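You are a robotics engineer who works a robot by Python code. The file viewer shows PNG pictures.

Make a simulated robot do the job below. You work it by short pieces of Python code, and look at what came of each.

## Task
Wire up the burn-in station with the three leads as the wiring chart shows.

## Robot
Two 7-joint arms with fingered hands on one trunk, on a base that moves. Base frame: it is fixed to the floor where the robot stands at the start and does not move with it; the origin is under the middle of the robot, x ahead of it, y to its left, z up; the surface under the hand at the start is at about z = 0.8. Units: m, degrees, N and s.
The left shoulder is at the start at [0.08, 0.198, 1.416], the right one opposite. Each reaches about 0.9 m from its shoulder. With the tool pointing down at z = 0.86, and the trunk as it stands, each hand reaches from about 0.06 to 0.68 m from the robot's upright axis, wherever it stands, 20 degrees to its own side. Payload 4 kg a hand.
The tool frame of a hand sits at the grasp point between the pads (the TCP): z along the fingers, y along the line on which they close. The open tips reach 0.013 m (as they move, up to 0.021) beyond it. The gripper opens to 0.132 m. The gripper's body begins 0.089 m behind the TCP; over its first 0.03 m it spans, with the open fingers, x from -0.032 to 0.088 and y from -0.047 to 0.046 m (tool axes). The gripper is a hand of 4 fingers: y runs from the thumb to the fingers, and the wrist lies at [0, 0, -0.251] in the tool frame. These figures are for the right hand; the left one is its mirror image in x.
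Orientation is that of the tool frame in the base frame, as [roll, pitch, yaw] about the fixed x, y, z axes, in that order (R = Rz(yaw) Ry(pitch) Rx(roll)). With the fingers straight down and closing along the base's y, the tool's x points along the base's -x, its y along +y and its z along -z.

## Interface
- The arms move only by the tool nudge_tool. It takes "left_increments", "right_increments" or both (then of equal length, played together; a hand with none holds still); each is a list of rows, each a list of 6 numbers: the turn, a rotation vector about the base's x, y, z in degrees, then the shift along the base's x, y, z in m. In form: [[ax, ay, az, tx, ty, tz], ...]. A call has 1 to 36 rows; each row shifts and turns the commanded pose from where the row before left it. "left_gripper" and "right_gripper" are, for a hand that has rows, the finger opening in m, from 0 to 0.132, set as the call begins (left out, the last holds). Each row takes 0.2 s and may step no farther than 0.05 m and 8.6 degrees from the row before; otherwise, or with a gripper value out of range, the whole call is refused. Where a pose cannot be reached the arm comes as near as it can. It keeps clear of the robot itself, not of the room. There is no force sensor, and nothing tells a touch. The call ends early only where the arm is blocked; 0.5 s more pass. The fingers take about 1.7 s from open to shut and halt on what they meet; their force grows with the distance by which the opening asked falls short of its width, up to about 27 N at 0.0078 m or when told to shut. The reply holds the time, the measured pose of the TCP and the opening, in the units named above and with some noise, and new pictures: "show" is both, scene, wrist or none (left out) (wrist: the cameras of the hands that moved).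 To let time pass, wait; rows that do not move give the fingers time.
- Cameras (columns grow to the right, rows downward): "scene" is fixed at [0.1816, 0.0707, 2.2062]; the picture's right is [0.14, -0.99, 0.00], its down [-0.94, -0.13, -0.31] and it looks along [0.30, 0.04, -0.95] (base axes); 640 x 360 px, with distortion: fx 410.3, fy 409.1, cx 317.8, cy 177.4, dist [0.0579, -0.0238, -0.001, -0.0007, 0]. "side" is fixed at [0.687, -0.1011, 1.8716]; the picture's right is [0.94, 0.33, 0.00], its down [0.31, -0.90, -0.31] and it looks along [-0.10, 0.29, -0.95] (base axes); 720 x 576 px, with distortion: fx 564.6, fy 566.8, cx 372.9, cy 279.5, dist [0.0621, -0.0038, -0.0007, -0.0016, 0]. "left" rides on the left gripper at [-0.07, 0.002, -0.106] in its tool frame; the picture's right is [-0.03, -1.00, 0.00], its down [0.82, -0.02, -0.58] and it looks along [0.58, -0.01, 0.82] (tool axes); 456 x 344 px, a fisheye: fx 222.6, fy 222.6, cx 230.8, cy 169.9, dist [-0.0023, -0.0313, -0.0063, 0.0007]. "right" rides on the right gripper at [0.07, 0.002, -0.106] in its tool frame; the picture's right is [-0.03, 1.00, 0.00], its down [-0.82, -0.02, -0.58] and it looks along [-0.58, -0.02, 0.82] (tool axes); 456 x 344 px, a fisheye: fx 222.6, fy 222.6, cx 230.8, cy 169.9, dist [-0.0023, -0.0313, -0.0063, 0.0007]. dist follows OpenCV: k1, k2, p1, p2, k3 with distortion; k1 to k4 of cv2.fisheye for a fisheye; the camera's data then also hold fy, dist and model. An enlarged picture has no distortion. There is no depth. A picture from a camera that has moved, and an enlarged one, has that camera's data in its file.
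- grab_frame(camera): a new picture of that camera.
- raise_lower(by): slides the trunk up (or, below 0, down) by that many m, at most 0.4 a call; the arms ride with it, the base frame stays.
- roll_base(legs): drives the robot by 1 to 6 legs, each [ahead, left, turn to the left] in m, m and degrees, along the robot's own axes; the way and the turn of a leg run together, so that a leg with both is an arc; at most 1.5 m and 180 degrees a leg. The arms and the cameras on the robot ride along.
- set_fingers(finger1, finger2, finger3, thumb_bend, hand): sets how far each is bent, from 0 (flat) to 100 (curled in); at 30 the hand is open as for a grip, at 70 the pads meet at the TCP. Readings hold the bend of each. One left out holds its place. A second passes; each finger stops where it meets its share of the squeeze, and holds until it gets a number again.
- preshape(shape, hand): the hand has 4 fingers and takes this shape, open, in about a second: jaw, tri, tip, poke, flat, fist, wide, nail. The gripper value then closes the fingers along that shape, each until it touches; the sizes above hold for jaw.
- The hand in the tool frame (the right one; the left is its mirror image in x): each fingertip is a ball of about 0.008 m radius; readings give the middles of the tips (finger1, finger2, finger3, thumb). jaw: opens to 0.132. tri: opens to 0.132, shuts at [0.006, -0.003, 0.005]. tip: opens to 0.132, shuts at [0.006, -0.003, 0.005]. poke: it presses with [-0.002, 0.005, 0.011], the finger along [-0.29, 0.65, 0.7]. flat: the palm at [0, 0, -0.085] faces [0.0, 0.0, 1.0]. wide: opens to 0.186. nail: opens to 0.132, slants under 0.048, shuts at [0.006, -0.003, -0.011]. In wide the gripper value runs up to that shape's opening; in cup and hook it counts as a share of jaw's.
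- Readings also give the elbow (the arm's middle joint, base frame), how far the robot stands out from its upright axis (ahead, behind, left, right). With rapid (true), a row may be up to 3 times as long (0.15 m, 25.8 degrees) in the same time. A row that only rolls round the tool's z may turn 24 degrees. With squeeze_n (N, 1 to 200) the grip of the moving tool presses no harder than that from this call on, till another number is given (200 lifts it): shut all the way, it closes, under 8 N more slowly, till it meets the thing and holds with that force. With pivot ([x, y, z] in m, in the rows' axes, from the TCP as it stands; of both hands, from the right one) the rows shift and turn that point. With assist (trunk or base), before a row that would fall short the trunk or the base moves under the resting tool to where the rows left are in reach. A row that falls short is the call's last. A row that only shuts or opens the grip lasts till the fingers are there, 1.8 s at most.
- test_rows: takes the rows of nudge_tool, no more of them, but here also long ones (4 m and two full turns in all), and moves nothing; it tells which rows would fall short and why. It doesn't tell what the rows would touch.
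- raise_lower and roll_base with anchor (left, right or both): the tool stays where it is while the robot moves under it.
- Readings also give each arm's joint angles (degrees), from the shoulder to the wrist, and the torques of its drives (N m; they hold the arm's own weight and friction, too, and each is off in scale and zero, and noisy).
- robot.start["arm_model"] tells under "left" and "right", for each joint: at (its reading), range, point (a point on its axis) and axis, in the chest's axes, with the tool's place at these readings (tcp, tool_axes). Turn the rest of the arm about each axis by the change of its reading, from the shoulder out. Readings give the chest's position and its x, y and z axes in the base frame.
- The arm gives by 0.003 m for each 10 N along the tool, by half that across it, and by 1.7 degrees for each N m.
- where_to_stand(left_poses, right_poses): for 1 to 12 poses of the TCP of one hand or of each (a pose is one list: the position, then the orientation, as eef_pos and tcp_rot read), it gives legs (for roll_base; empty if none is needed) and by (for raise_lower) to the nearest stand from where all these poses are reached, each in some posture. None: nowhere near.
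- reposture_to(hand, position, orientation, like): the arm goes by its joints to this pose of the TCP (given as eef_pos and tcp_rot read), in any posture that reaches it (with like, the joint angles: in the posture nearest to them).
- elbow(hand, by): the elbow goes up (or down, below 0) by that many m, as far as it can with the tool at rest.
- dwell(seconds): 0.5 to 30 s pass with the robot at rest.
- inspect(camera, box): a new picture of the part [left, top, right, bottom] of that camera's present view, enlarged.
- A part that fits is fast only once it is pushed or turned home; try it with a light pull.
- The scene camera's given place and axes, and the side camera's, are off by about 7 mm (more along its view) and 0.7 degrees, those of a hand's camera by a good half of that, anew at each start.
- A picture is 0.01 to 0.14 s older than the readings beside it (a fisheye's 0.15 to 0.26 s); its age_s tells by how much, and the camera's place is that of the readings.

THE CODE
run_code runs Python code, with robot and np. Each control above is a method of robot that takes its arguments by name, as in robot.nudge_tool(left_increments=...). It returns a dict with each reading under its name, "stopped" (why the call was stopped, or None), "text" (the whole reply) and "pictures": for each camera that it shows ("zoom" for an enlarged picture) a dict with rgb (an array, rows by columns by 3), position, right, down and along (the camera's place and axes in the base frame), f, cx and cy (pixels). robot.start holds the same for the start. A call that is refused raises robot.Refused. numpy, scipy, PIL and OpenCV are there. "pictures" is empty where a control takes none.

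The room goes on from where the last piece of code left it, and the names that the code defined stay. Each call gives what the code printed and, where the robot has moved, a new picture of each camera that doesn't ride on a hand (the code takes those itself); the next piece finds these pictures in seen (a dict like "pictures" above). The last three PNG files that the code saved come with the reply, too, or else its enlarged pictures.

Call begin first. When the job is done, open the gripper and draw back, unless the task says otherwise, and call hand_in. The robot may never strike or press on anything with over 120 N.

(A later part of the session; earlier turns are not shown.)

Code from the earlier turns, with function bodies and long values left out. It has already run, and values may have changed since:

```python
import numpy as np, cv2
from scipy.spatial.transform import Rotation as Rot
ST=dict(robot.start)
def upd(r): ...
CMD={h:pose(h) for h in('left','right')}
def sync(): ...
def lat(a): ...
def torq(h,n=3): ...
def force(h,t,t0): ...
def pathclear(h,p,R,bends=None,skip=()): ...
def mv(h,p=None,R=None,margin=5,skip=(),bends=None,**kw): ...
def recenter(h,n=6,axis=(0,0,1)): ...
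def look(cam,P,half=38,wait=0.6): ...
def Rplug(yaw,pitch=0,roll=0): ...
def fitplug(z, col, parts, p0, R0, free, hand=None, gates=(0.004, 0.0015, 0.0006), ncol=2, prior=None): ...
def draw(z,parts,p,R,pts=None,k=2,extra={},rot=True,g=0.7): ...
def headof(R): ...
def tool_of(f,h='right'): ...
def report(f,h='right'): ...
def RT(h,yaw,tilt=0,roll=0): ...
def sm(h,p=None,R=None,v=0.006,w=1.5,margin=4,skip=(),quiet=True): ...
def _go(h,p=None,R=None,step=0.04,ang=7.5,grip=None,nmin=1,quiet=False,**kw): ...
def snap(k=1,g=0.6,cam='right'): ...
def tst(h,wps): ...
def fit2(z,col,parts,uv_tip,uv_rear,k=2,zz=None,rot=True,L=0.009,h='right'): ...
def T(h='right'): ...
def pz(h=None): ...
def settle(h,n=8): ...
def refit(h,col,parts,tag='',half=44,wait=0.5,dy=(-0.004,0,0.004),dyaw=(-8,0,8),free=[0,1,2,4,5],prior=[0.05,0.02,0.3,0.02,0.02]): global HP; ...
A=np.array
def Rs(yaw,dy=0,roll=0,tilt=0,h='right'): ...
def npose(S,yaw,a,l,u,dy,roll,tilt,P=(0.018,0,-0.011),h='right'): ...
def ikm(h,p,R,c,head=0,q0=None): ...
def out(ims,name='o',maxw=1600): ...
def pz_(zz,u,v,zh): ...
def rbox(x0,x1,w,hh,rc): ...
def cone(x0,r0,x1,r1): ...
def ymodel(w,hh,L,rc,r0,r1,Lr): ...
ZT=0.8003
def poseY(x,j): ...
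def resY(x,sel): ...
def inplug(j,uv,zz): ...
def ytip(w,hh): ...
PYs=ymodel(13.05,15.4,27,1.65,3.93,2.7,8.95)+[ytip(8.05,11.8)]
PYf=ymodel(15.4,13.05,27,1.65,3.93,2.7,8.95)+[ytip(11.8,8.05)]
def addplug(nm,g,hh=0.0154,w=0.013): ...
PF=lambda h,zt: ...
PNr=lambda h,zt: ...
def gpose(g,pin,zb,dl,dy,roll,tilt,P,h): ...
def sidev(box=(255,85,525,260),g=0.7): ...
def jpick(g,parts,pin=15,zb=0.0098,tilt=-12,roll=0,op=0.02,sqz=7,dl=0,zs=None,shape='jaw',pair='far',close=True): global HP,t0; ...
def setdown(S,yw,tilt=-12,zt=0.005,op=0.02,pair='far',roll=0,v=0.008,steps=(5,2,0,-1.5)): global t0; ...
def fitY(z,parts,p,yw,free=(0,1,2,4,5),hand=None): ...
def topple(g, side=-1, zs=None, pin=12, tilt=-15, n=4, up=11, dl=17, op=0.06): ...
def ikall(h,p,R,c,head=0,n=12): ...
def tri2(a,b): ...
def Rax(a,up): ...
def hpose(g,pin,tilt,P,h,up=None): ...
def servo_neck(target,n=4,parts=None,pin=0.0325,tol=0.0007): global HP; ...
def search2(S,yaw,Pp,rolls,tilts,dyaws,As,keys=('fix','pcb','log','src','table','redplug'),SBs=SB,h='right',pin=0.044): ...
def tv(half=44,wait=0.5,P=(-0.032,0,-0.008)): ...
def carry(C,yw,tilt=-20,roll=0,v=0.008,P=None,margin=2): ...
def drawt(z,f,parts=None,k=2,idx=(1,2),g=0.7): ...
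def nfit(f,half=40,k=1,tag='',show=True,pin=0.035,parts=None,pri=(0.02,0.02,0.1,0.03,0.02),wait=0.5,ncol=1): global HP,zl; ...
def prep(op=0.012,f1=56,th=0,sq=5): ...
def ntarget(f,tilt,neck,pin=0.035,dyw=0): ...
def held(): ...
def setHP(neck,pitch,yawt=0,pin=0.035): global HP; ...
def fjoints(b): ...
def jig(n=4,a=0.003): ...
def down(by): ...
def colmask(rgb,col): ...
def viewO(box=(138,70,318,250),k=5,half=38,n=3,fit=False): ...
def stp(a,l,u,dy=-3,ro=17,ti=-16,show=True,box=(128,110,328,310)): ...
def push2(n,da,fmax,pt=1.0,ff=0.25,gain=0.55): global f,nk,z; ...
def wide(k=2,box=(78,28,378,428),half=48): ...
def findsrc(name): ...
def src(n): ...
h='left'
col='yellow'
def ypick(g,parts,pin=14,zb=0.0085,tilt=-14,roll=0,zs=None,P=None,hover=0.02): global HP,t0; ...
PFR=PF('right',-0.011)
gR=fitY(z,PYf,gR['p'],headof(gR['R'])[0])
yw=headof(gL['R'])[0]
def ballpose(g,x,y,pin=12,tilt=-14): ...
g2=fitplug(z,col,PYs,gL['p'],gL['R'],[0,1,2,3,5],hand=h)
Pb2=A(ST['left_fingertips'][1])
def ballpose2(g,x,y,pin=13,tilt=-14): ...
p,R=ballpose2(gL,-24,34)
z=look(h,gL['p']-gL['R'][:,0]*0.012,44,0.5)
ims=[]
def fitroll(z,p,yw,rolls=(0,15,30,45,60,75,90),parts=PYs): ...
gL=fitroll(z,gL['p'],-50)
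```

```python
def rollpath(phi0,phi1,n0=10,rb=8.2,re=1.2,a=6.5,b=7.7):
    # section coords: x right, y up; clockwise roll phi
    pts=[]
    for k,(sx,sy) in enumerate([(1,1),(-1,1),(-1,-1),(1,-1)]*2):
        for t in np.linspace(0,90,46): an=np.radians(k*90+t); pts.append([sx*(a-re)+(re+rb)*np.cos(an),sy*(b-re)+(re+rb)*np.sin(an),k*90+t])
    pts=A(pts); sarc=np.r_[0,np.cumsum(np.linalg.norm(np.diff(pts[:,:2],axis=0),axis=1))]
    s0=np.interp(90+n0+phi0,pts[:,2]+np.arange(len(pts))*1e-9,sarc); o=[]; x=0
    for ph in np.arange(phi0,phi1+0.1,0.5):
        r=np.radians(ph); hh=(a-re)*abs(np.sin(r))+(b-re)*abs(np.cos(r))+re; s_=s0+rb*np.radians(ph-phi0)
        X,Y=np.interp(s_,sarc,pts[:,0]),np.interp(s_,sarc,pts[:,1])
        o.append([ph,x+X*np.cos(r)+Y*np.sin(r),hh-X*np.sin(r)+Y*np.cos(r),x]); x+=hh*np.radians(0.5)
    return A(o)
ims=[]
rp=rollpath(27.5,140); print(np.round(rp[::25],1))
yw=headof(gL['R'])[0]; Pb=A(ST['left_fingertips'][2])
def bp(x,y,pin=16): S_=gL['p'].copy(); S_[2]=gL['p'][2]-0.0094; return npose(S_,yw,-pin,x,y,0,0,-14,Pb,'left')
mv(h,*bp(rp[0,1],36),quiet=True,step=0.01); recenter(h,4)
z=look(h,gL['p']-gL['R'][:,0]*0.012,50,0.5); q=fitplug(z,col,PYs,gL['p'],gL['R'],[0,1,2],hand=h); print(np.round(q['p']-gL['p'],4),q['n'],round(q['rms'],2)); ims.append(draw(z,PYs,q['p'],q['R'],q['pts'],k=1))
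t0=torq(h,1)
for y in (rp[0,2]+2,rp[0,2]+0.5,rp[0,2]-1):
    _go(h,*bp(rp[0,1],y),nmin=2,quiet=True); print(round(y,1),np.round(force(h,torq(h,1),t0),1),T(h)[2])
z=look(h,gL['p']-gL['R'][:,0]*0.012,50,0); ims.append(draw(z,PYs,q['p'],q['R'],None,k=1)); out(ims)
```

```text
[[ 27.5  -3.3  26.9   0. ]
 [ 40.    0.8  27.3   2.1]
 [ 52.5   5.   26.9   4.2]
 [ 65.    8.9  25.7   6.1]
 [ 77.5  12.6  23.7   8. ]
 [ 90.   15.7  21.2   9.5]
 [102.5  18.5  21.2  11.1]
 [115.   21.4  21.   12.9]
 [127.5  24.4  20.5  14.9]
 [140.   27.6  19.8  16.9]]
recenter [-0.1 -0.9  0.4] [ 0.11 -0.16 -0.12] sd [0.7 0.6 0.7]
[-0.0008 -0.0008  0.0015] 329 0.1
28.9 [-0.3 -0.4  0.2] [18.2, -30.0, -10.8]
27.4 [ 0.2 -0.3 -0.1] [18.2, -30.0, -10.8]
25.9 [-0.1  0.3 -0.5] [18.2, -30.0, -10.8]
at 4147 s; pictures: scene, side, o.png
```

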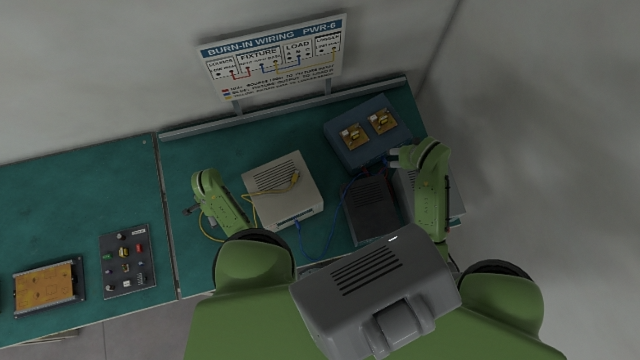

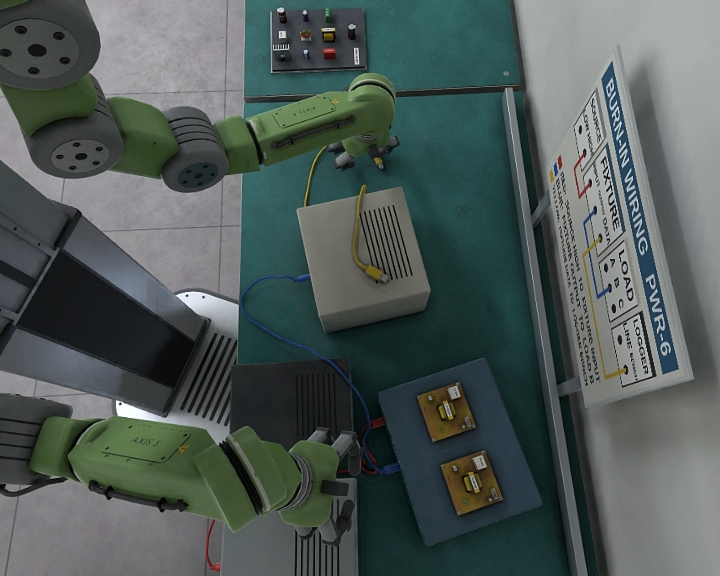

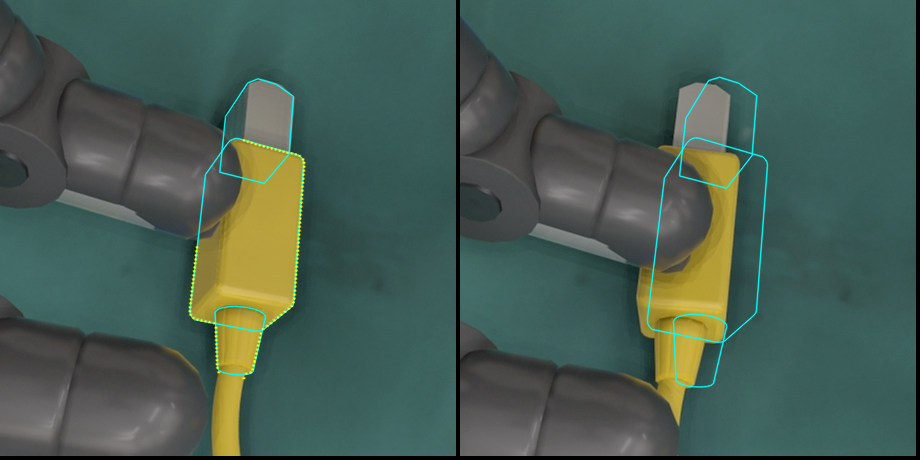

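```python
ims=[]
mv(h,*bp(-22,36),quiet=True,step=0.006)
z=look(h,gL['p']-gL['R'][:,0]*0.012,44,0.5); gL=fitroll(z,gL['p']-lat(yw)*0.003,yw,rolls=(0,15,30)); ims.append(draw(z,PYs,gL['p'],gL['R'],None,k=1))
yw=headof(gL['R'])[0]; ph0=max(0,gL['roll'])
rp=rollpath(ph0,140,n0=35,rb=9.0); print(np.round(rp[::25],1))
def bp(x,y,pin=17): S_=gL['p'].copy(); S_[2]=ZT; return npose(S_,yw,-pin,x,y,0,0,-14,Pb,'left')
mv(h,*bp(rp[0,1]-4,rp[0,2]+6),quiet=True,step=0.006); mv(h,*bp(rp[0,1]-3,rp[0,2]-0.5),quiet=True,step=0.004)
t0=torq(h,1)
for i,k in enumerate(np.linspace(0,len(rp)-1,13).astype(int)):
    _go(h,*bp(rp[k,1],rp[k,2]-1.2),nmin=2,quiet=True)
    if i%2==0 and i:
        z=look(h,gL['p']-gL['R'][:,0]*0.012+lat(yw)*rp[k,3]*0.001,50,0.5); ims.append(draw(z,None,None,None,k=1)); F=force(h,torq(h,1),t0); print(rp[k,0],np.round(F,1),T(h)[2])
        if np.linalg.norm(F)>12: break
out(ims)
```

```text
[0.4997 0.4847 0.8092] [-48.6  -2.5  10.1] 493 0.09
[[ 10.1  -9.9  24.2   0. ]
 [ 22.6  -6.1  25.8   1.9]
 [ 35.1  -2.   26.6   4. ]
 [ 47.6   2.1  26.6   6.1]
 [ 60.1   6.1  25.8   8.1]
 [ 72.6   9.8  24.4  10. ]
 [ 85.1  13.1  22.7  11.7]
 [ 97.6  16.   22.6  13.2]
 [110.1  19.1  23.4  14.9]
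 [122.6  22.5  23.9  16.8]
 [135.1  26.2  24.1  18.9]]
31.552560801625482 [-0.3 -0.4  0.5] [18.2, -30.0, -10.8]
53.05256080162548 [-1.2 -1.4  1.2] [18.2, -30.0, -10.8]
75.05256080162548 [-1.6 -3.   2.7] [18.2, -30.0, -10.8]
96.55256080162548 [-2.  -3.6  1.5] [18.3, -29.7, -11.0]
118.05256080162548 [-2.3 -4.2  3.4] [17.6, -29.5, -10.1]
140.05256080162548 [-2.9 -5.3  4.8] [17.6, -29.5, -10.1]
at 4167 s; pictures: scene, side, o.png
```

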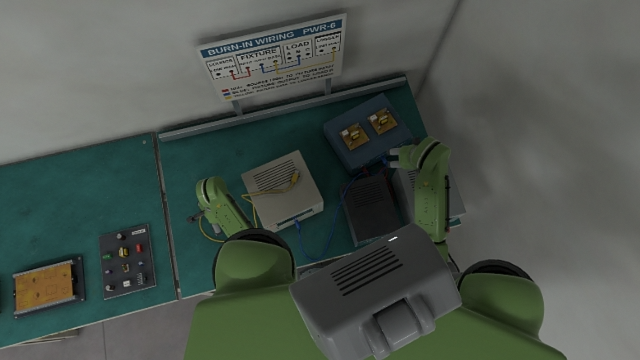

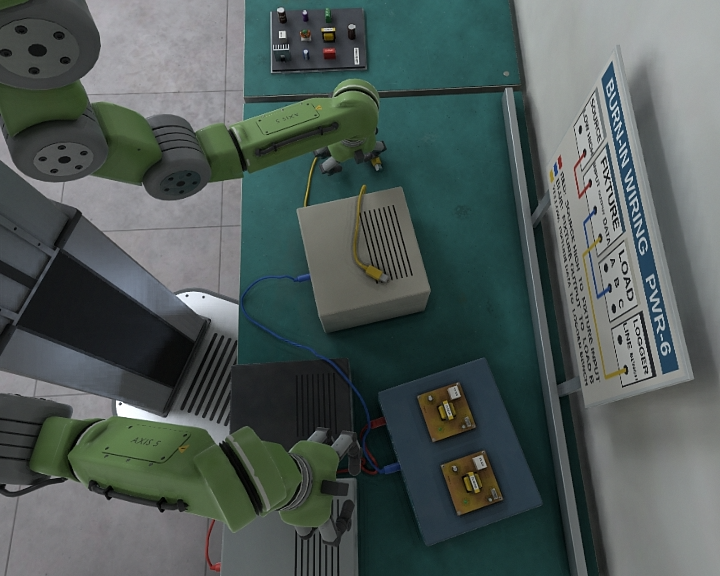

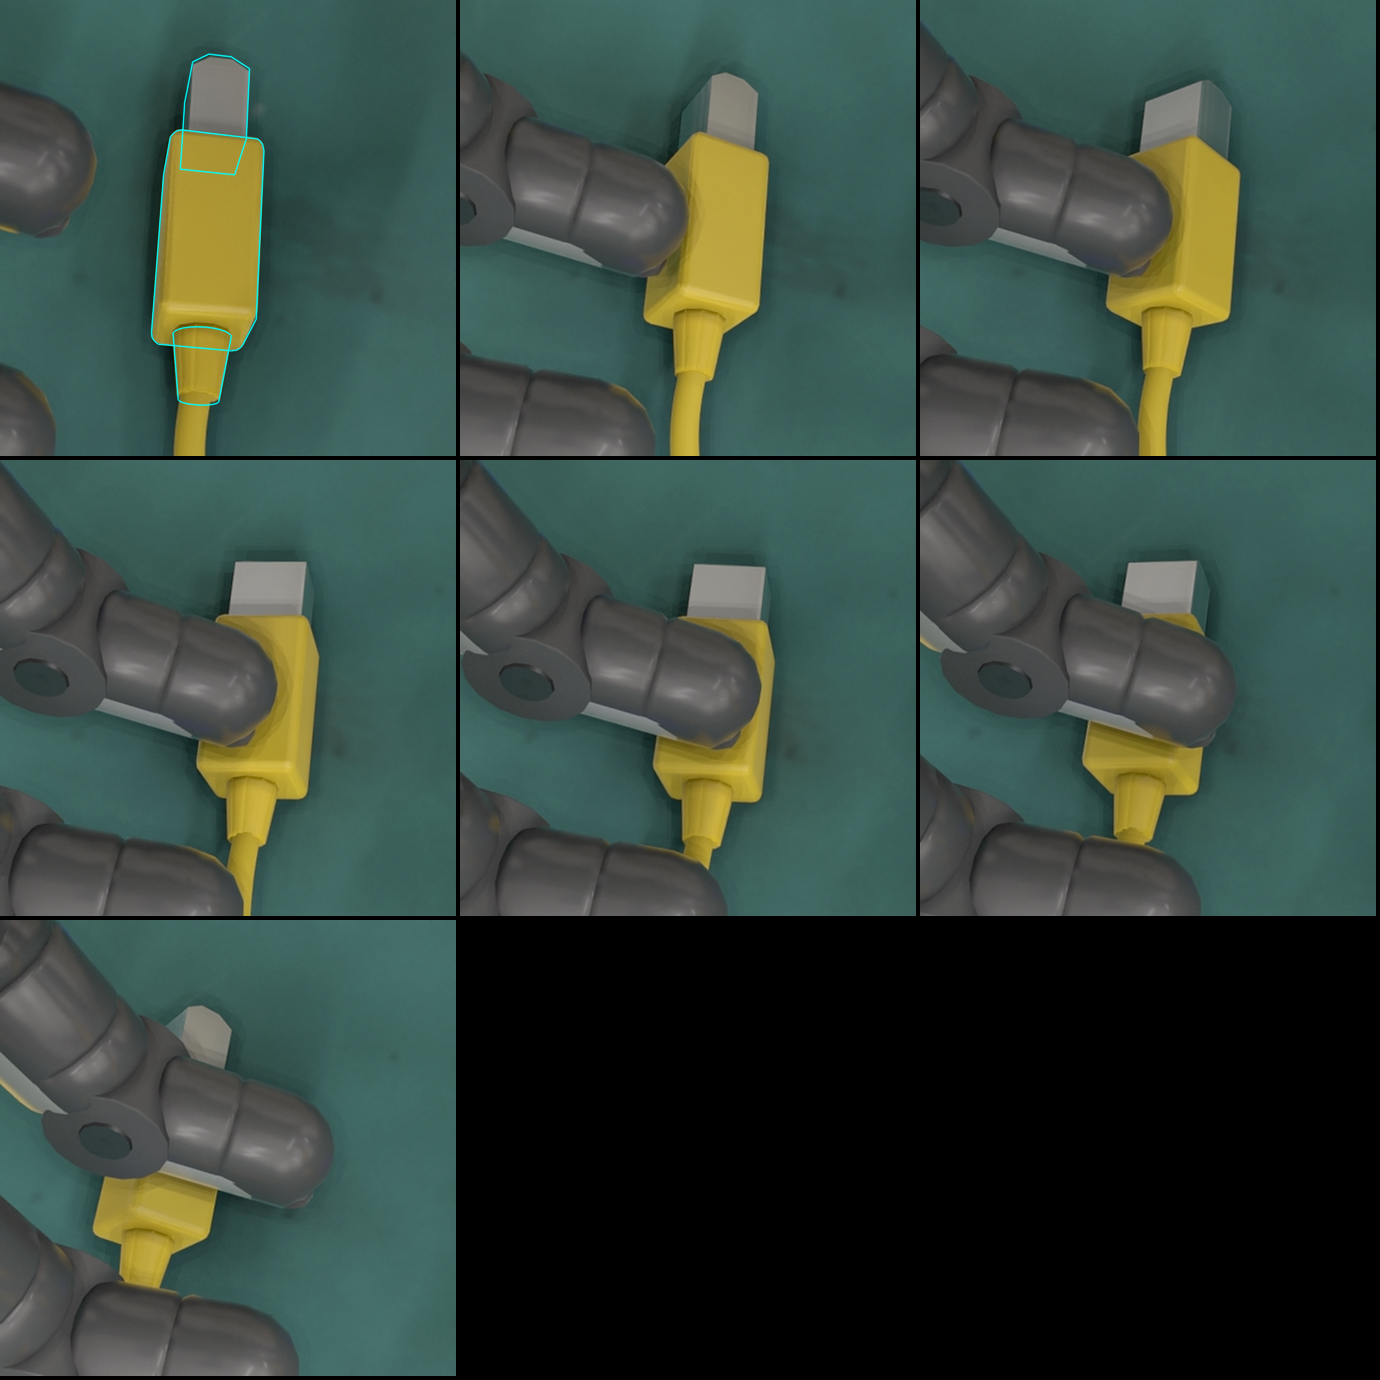

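```python
ims=[]
_go(h,CMD[h][0]+[0,0,0.025],nmin=5,quiet=True)
_go(h,CMD[h][0]-lat(yw)*0.045+[0,0,0.01],nmin=3,quiet=True)
upd(robot.nudge_tool(left_increments=[[0]*6],left_gripper=0.03)); settle(h)
z=look(h,gL['p']-gL['R'][:,0]*0.012,44,0.5); ims.append(draw(z,None,None,None,k=1)); ims.append(snap(1,0.6,h)); zL=z
h='right'; sync()
print(CMD[h][0],ST['right_joint angles'],T(h))
R1=Rs(10,0,0,0,h); R2=Rs(-5,0,0,-9,h)
pP,RP=gpose(gR,22,0.9385,0,0,0,-9,PFR,'right')
print(tst(h,[(A([0.60,-0.05,1.04]),R1),(A([0.57,0.1,1.02]),R2),(pP+[0,0,0.05],RP),(pP,RP)]))
out(ims)
```

```text
[ 0.6484 -0.1307  1.0501] [-10.3, -30.0, 70.3, 77.0, 139.4, 119.7, 49.2] [[17.9, 23.2, -10.2], [-18.4, 22.6, -11.3], [-17.4, -22.5, -10.9], [19.2, -23.3, -11.2]]
every row is in reach
at 4173 s; pictures: scene, side, o.png
```

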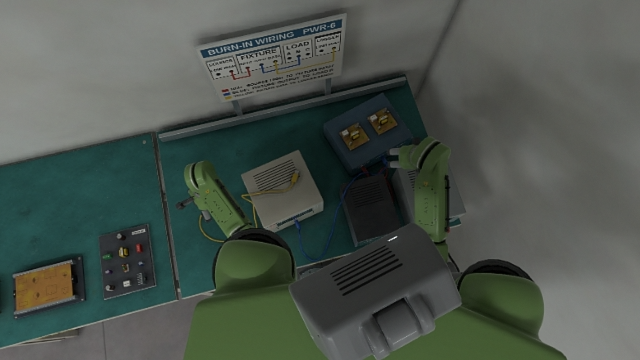

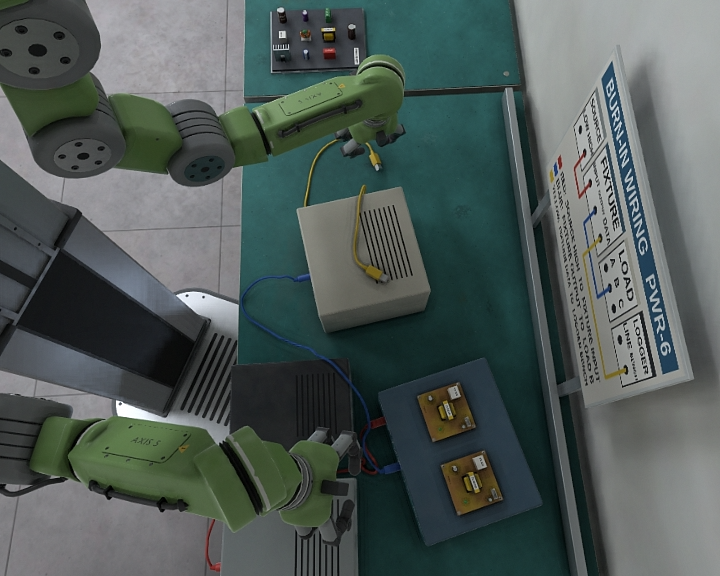

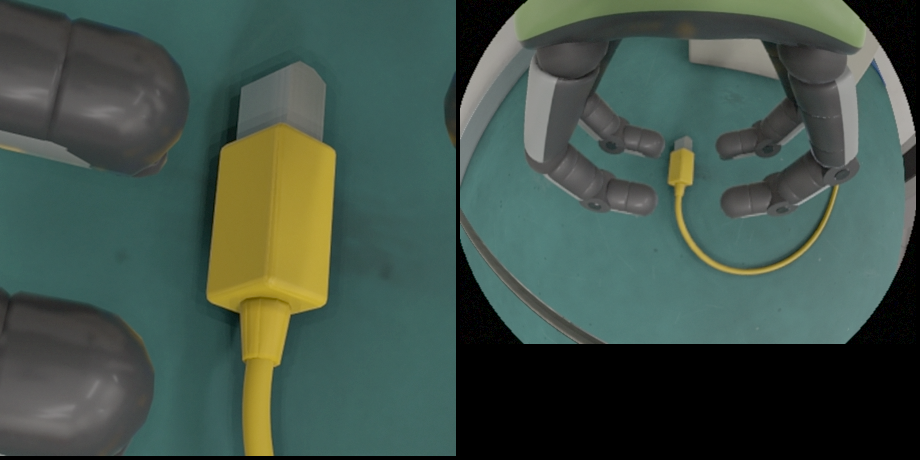

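```python
ims=[]; h='left'
gL=fitroll(zL,gL['p']+lat(yw)*0.007,yw,rolls=(30,45,60,75)); ims.append(draw(zL,PYs,gL['p'],gL['R'],None,k=1))
yw=headof(gL['R'])[0]; ph0=gL['roll']; Pb=A(ST['left_fingertips'][2])
rp=rollpath(ph0,100,n0=15,rb=9.0); print(np.round(rp[::15],1))
mv(h,*bp(rp[0,1]-3,rp[0,2]+6),quiet=True,step=0.006); mv(h,*bp(rp[0,1]-2,rp[0,2]+1),quiet=True,step=0.004)
t0=torq(h,1)
for i,k in enumerate(np.linspace(0,len(rp)-1,6).astype(int)):
    _go(h,*bp(rp[k,1],rp[k,2]-0.7),nmin=2,quiet=True)
    if i%2==1:
        z=look(h,gL['p']-gL['R'][:,0]*0.012+lat(yw)*rp[k,3]*0.001,50,0.5); ims.append(draw(z,None,None,None,k=1)); F=force(h,torq(h,1),t0); print(rp[k,0],np.round(F,1),T(h)[2])
upd(robot.dwell(seconds=25))
_go(h,CMD[h][0]+[0,0,0.016],nmin=12,quiet=True); _go(h,CMD[h][0]-lat(yw)*0.025,nmin=3,quiet=True)
z=look(h,gL['p']-gL['R'][:,0]*0.012+lat(yw)*0.005,44,2); gL=fitroll(z,gL['p']+lat(yw)*0.004,yw,rolls=(45,60,75,90)); ims.append(draw(z,PYs,gL['p'],gL['R'],None,k=1))
out(ims)
```

```text
[0.4956 0.4789 0.8109] [-50.7  -1.   44.6] 450 0.06
[[44.6 -1.8 27.7  0. ]
 [52.1  0.6 27.4  1.2]
 [59.6  3.  26.8  2.5]
 [67.1  5.4 26.   3.6]
 [74.6  7.5 24.9  4.7]
 [82.1  9.6 23.5  5.7]
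 [89.6 11.4 22.1  6.6]
 [97.1 13.1 22.2  7.5]]
55.64538670230256 [-0.6 -0.2 -0.1] [17.5, -23.2, -11.2]
77.64538670230256 [-0.7 -1.3  0.7] [18.4, -23.8, -10.8]
99.64538670230256 [-1.1 -2.1  1.5] [18.4, -23.8, -10.8]
[0.4958 0.4796 0.808 ] [-51.6  -0.9  46.5] 441 0.06
at 4215 s; pictures: scene, side, o.png
```

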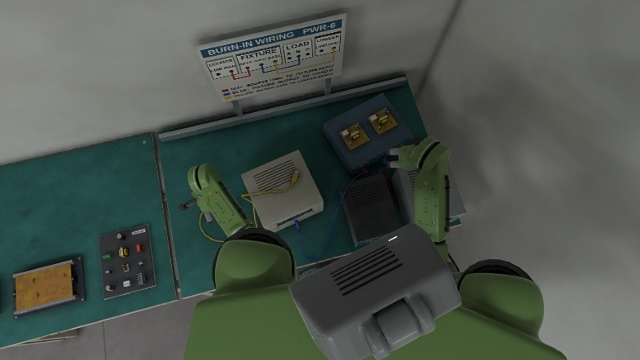

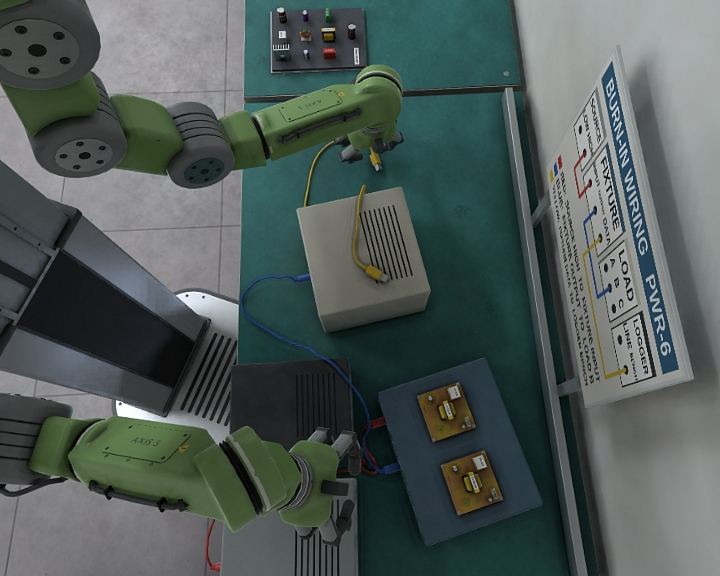

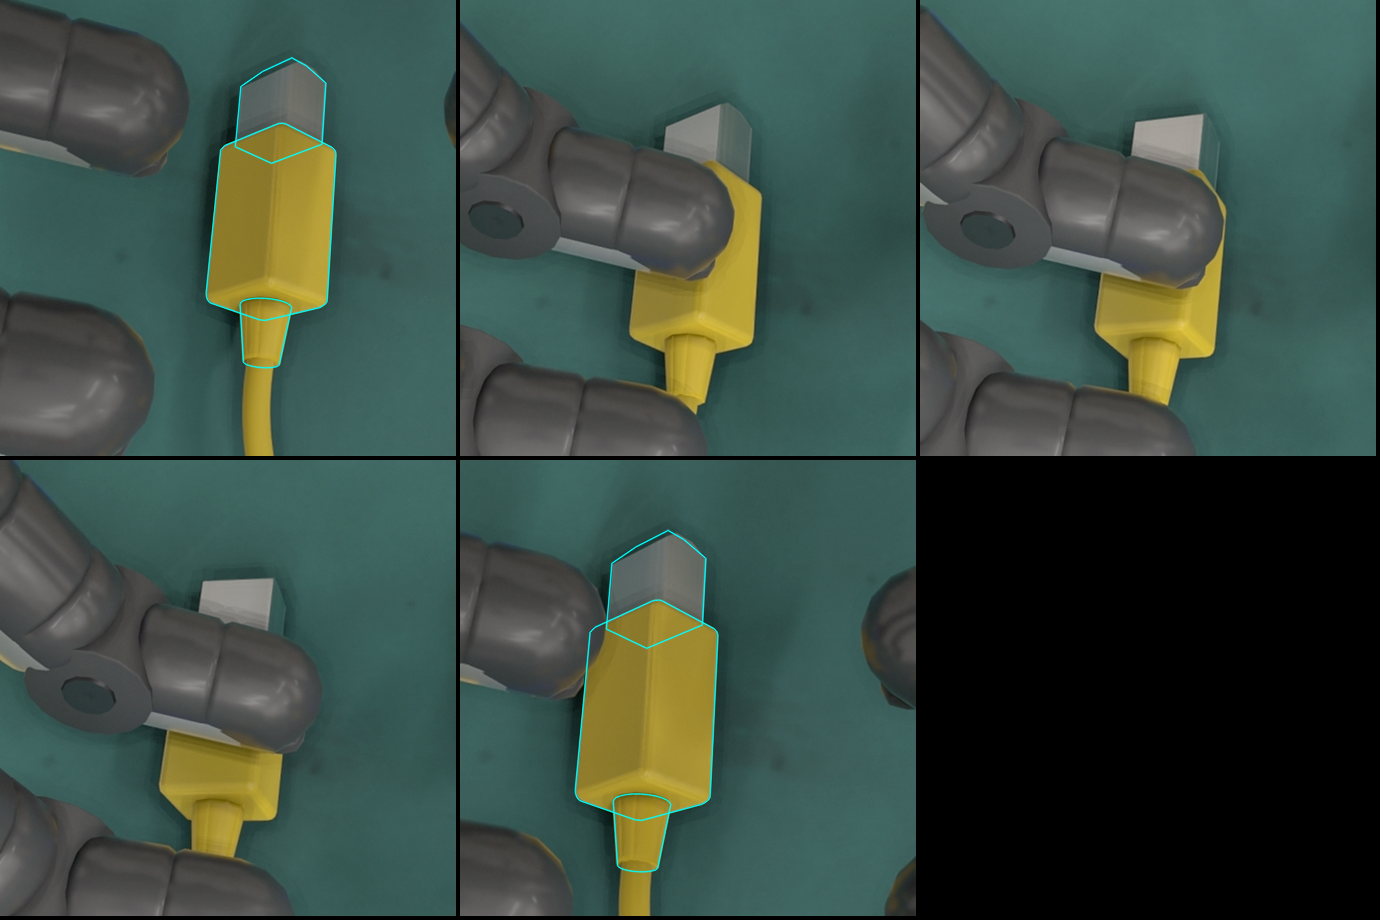

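```python
ims=[]; h='right'
upd(robot.nudge_tool(right_increments=[[0]*6],right_gripper=0.034,squeeze_n=200)); settle(h)
mv(h,A([0.60,-0.05,1.04]),R1,step=0.02,ang=4,quiet=True); print(ST['right_joint angles'])
mv(h,A([0.57,0.1,1.02]),R2,step=0.02,ang=4,quiet=True); print(ST['right_joint angles'])
pP,RP=gpose(gR,22,0.9395,0,0,0,-8,PFR,'right')
mv(h,pP+[0,0,0.035],RP,step=0.015,ang=4,quiet=True); print(ST['right_joint angles']); recenter(h,4)
z=look(h,gR['p']-gR['R'][:,0]*0.012,44,0.5); g=fitY(z,PYf,gR['p'],headof(gR['R'])[0]); ims.append(draw(z,PYf,g['p'],g['R'],g['pts'],k=1)); ims.append(snap(1,0.6,h))
g3=fitplug(z,col,PYf,g['p'],g['R'],[0,1,2,3,4,5],hand=h); print(np.round(g3['x'],1),g3['rms']); out(ims)
```

```text
[-23.0, -20.1, 79.3, 52.2, 121.6, 145.6, 44.0]
[-38.7, 5.6, 56.7, 44.9, 124.4, 150.7, 73.1]
[-49.4, 27.6, 27.4, 42.9, 141.8, 127.2, 106.0]
recenter [1.5 0.3 2.4] [-0.12  0.02  0.12] sd [0.7 0.5 0.7]
[0.594  0.2054 0.937 ] [-11.6   4.2] 483 0.1
[-0.   0.   0.1  0.2 -0.4  0. ] 0.11120405586144073
at 4227 s; pictures: scene, side, o.png
```

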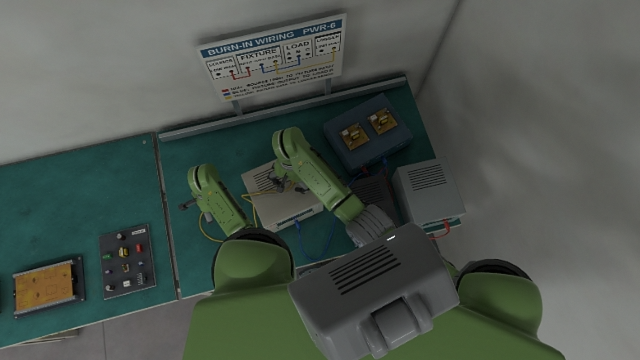

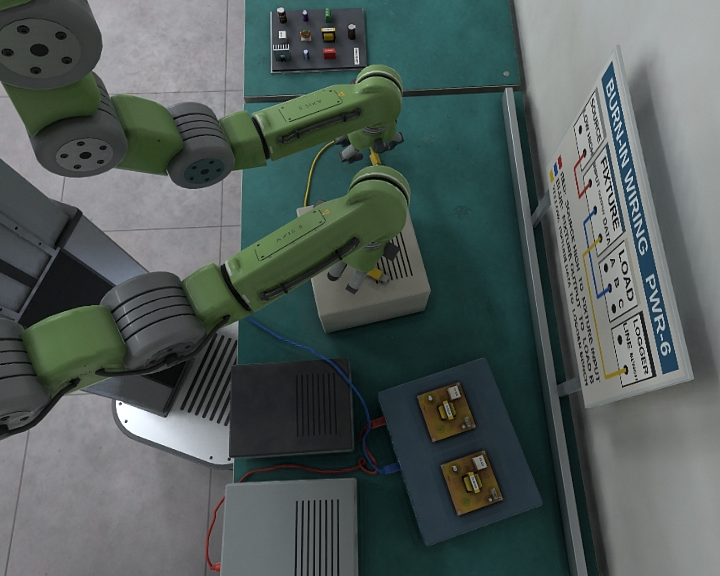

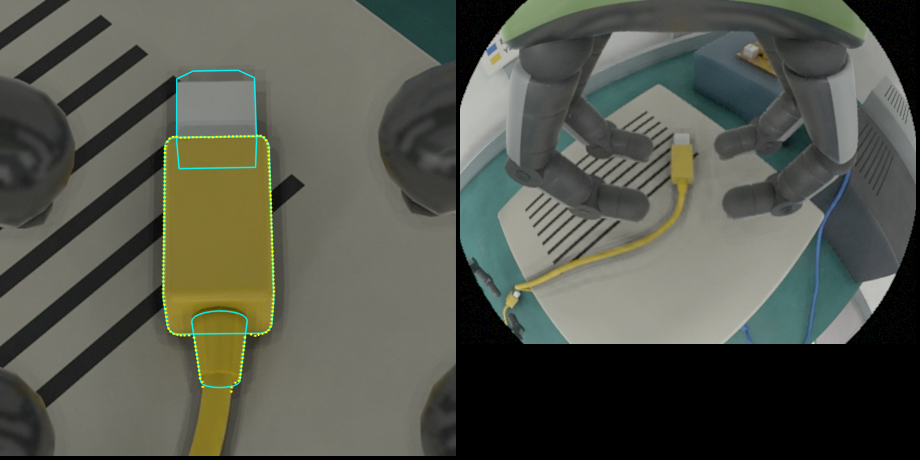

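```python
ims=[]
g=fitplug(z,col,PYf,g['p'],Rplug(headof(g['R'])[0]),[0,1,2,5],hand=h); print(np.round(g['p'],4),round(headof(g['R'])[0],1),g['n'],round(g['rms'],2))
def gp(g,pin,du,tilt,dl=0): return npose(g['p'],headof(g['R'])[0],-pin,dl,du,0,0,tilt,PFR,'right')
t0=torq(h,1)
mv(h,*gp(g,22,10,-8),step=0.006,quiet=True,margin=0)
z=look(h,g['p']-g['R'][:,0]*0.012,50,0.5); g=fitplug(z,col,PYf,g['p'],g['R'],[0,1,2,5],hand=h); print(np.round(g['p'],4),round(headof(g['R'])[0],1),g['n'],round(g['rms'],2))
for du in (5,3.2,2.2):
    mv(h,*gp(g,22,du,-8),step=0.003,quiet=True,margin=-5); print(du,np.round(force(h,torq(h,1),t0),1))
z=look(h,g['p']-g['R'][:,0]*0.012,56,0.5); f=fitplug(z,col,PYf,g['p'],g['R'],[0,1,2,5],hand=h); report(f,h); HP=tool_of(f,h); print(pz(),T(h)); ims.append(drawt(z,f,PYf,k=2)); out(ims)
```

```text
[0.5939 0.2055 0.9365] -11.5 477 0.1
[0.5937 0.2057 0.9366] -11.3 459 0.12
5 [ 0.4  0.7 -0.6]
3.2 [ 0.3  0.1 -0.3]
2.2 [-0.3 -0.1 -1.1]
  in tool: front mm [-40.61   0.1  -11.26] axis [-0.99   0.006 -0.139] pitch(up+) 8.0 n 396 rms 0.13
(np.float64(-8.09), np.float64(22.8)) [[17.9, 25.3, -11.4], [-17.7, 25.5, -11.2], [-18.2, -25.8, -10.4], [18.7, -24.6, -10.7]]
at 4233 s; pictures: scene, side, o.png
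```

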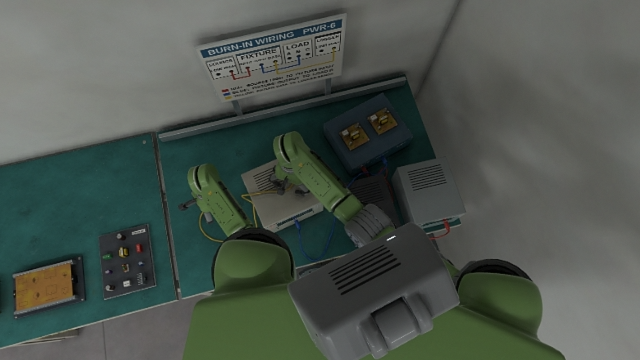

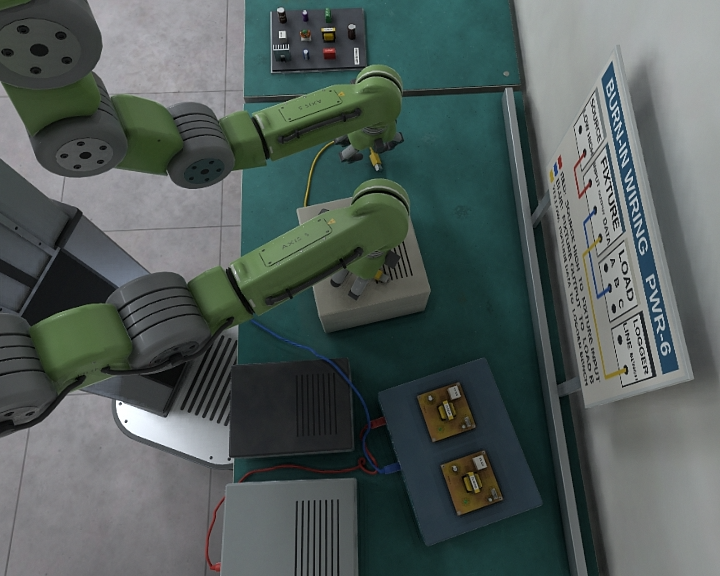

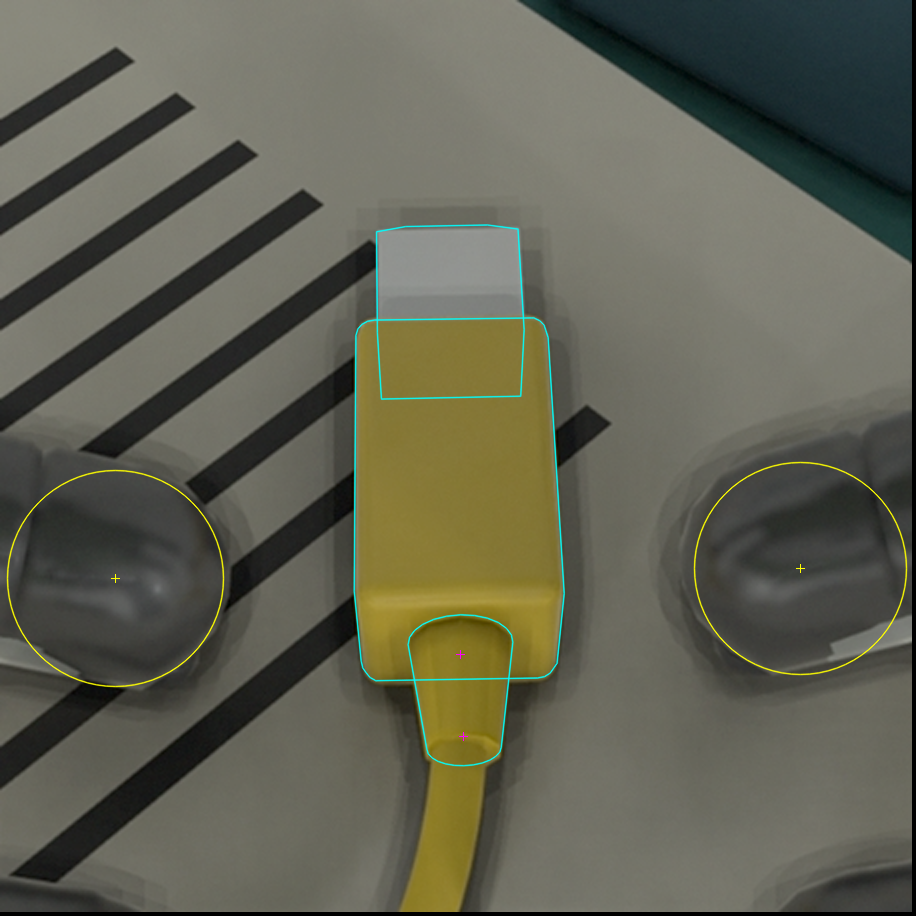

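```python
ims=[]
mv(h,*gp(f,21.6,1.9,-8),step=0.003,quiet=True,margin=-5); print(np.round(force(h,torq(h,1),t0),1)); HP=tool_of(f,h)
upd(robot.nudge_tool(right_increments=[[0]*6],right_gripper=0.0,squeeze_n=7)); print(settle(h))
z,f=refit(h,col,PYf,'7N',dy=(0,),dyaw=(0,),half=56)
for sq in (15,200):
    upd(robot.nudge_tool(right_increments=[[0]*6]*2,squeeze_n=sq)); print(settle(h))
    z,f=refit(h,col,PYf,'%dN'%sq,dy=(0,),dyaw=(0,),half=56)
out(ims)
```

```text
[-0.1 -1.4 -1.7]
[[18.4, 4.5, -10.5], [-18.5, 13.1, -11.2], [-18.1, -12.6, -10.6], [18.8, -7.8, -11.7]]
7N  in tool: front mm [-32.84  -0.4  -18.79] axis [-0.946 -0.031 -0.321] pitch(up+) 18.7 n 183 rms 0.20
     pz (np.float64(-13.76), np.float64(15.7)) tips [[-18.5, 13.1, -11.2], [-18.1, -12.6, -10.6]]
[[18.4, 4.5, -10.5], [-18.5, 13.1, -11.2], [-18.1, -12.6, -10.6], [19.1, -7.3, -10.4]]
15N  in tool: front mm [-26.73   1.23 -23.77] axis [-0.951  0.011 -0.31 ] pitch(up+) 18.1 n 221 rms 0.19
     pz (np.float64(-20.92), np.float64(9.2)) tips [[-18.5, 13.1, -11.2], [-18.1, -12.6, -10.6]]
[[17.7, 2.6, -11.0], [-18.6, 13.5, -11.9], [-17.7, -13.4, -12.0], [18.8, -5.7, -11.5]]
200N  in tool: front mm [-25.51   1.46 -25.34] axis [-0.93   0.041 -0.366] pitch(up+) 21.5 n 205 rms 0.20
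     pz (np.float64(-22.39), np.float64(8.1)) tips [[-18.6, 13.5, -11.9], [-17.7, -13.4, -12.0]]
at 4244 s; pictures: scene, side, o.png
```

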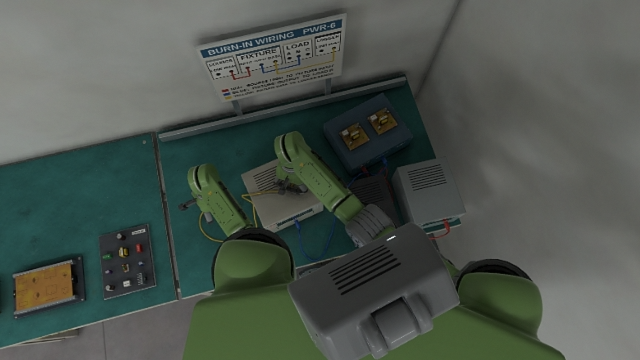

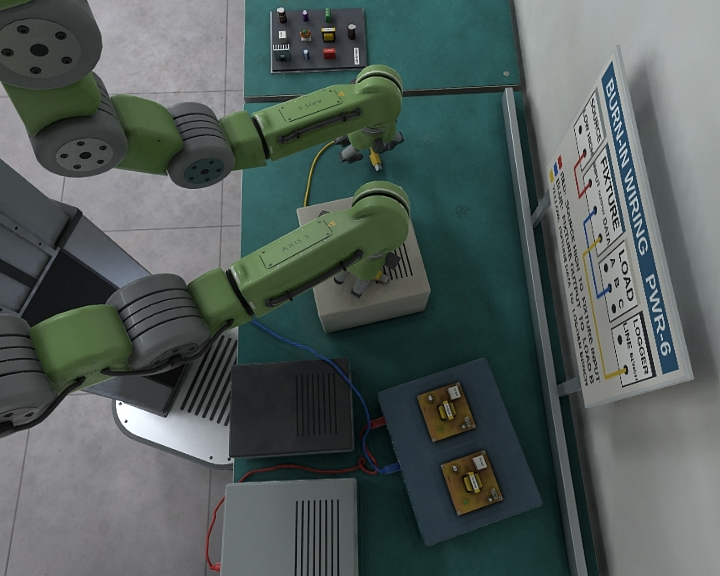

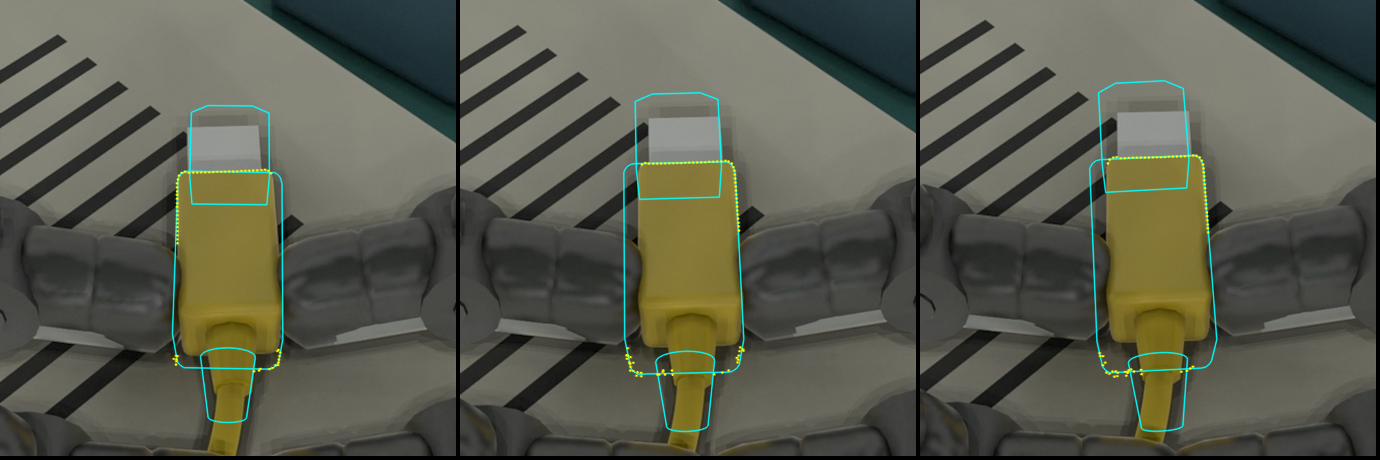

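```python
def colmask(rgb,col):
    a=cv2.GaussianBlur(np.asarray(rgb).astype(np.float32),(0,0),0.6); r,g,b=a[...,0],a[...,1],a[...,2]; s=r+g+b+20
    return {'red':(r-np.maximum(g,b))/s/0.035,'blue':(b-np.maximum(r,g))/s/0.105,'yellow':(np.minimum(r,g)-b)/s/YTH*(r>0.75*g)}[col]
ims=[]
a=np.asarray(z['rgb']).astype(float); v=(np.minimum(a[...,0],a[...,1])-a[...,2])/(a.sum(2)+20); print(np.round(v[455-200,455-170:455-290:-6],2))
YTH=0.16
HP=(A([-0.0394,0.0001,-0.0113]),RT('right',0).T@Rplug(0,8))
z,f=refit(h,col,PYf,'on top',dy=(0,),dyaw=(0,),half=56)
sm(h,CMD[h][0]+[0,0,0.025],v=0.003,margin=-5)
z,f=refit(h,col,PYf,'lifted',dy=(0,),dyaw=(0,),half=56); ims.append(snap(1,0.6,h)); out(ims); src('edgepts')
```

```text
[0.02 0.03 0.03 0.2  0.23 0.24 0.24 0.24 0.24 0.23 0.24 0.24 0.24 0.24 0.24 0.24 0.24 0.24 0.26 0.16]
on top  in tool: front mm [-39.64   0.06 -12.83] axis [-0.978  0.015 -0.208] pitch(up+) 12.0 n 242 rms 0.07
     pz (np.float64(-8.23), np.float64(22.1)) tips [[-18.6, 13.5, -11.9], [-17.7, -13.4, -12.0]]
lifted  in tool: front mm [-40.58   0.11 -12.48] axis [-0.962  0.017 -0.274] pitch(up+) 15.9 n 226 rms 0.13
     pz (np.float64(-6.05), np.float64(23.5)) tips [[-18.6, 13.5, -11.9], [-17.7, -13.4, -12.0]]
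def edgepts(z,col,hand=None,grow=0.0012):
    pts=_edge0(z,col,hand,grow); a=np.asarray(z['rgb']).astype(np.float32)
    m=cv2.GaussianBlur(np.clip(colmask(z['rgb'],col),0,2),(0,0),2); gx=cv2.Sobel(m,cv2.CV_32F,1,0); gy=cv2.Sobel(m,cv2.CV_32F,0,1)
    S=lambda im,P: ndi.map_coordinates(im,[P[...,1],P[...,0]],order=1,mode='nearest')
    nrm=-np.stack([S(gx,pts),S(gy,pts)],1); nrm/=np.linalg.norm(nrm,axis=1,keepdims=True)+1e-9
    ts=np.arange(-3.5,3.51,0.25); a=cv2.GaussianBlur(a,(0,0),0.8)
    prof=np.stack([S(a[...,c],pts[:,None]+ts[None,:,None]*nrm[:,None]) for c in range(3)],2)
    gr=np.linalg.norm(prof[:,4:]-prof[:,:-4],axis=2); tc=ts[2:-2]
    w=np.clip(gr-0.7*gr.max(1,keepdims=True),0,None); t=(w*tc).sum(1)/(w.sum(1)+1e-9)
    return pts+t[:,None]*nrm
at 4248 s; pictures: scene, side, o.png
```

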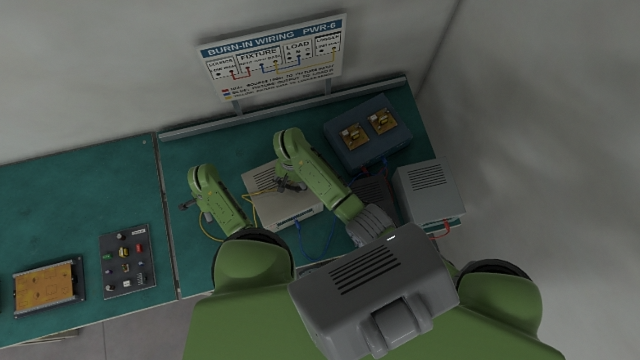

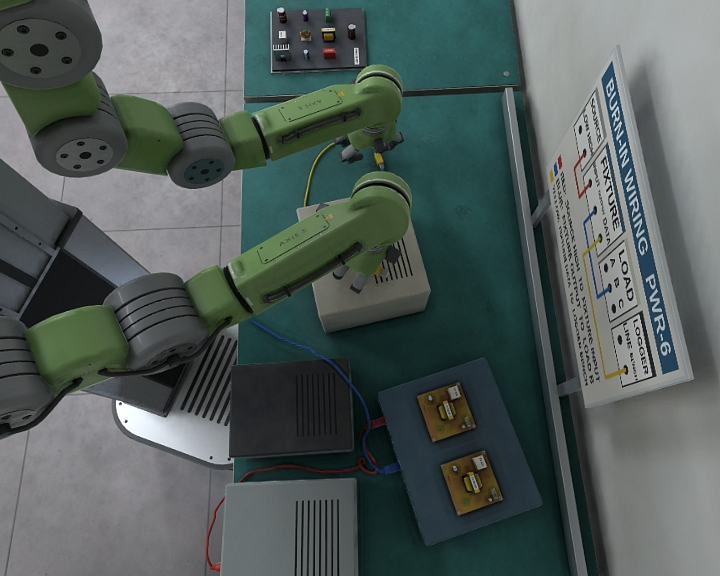

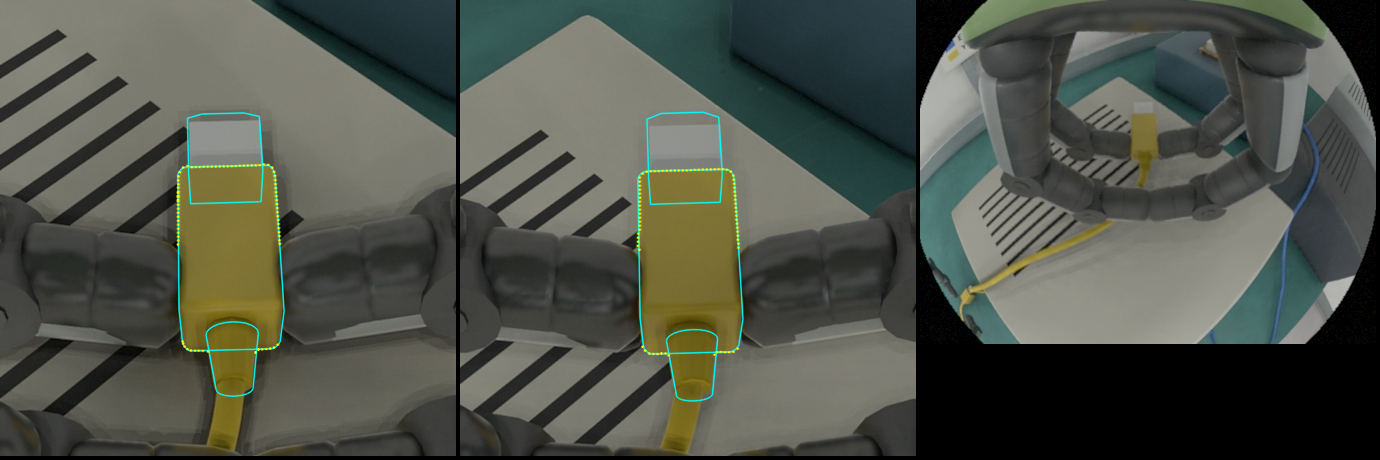

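```python
ims=[]
HPR=(A([-0.0396,0.0001,-0.0116]),RT('right',0).T@Rplug(0.8,8.5)); HP=HPR
def rv(half=40,wait=0.5): return look('right',CMD['right'][0]+CMD['right'][1]@A([-0.036,0,-0.012]),half,wait)
zref=rv(); f=held(); ims.append(draw(zref,PYf,f['p'],f['R'],None,k=1))
def watchL(show=True,rolls=(30,45,60,75,90)):
    global gL,h
    h0=h; h='left'; z=look(h,gL['p']-gL['R'][:,0]*0.012,44,0.5); gL=fitroll(z,gL['p'],headof(gL['R'])[0],rolls=rolls); h=h0
    if show: ims.append(draw(z,PYs,gL['p'],gL['R'],None,k=1))
watchL()
C=CMD[h][0]+CMD[h][1]@PFR; print(C)
for yw_,ro_,dC in ((-30,0,[-0.01,0.02,0.01]),(-45,-15,[-0.02,0.04,0.02])):
    R=Rs(yw_,0,ro_,-8,h); p=C+dC-R@PFR; print(tst(h,[(p,R)]),ikm(h,p,R,ST['chest position']),pathclear(h,p,R))
out(ims)
```

```text
[0.4947 0.4845 0.8179] [-50.1 -18.8  22.2] 69 0.22
[0.5729 0.2098 0.9628]
every row is in reach (20, [-51, 36, 7, 56, 143, 126, 127], 0.0) (25.3, 'load', 'f2.2')
right hand would fall short: row 1 (row 1: the arm is stretched; short by 0.004 m and 2.0 degrees; the last pose is in reach with the trunk moved by -0.05 m; with assist the robot looks for a place from which the rows are in reach) (10, [-52, 71, -12, 19, 154, 111, 151], 3.5) (24.9, 'load', 'f2.2')
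at 4249 s; pictures: scene, side, o.png
```

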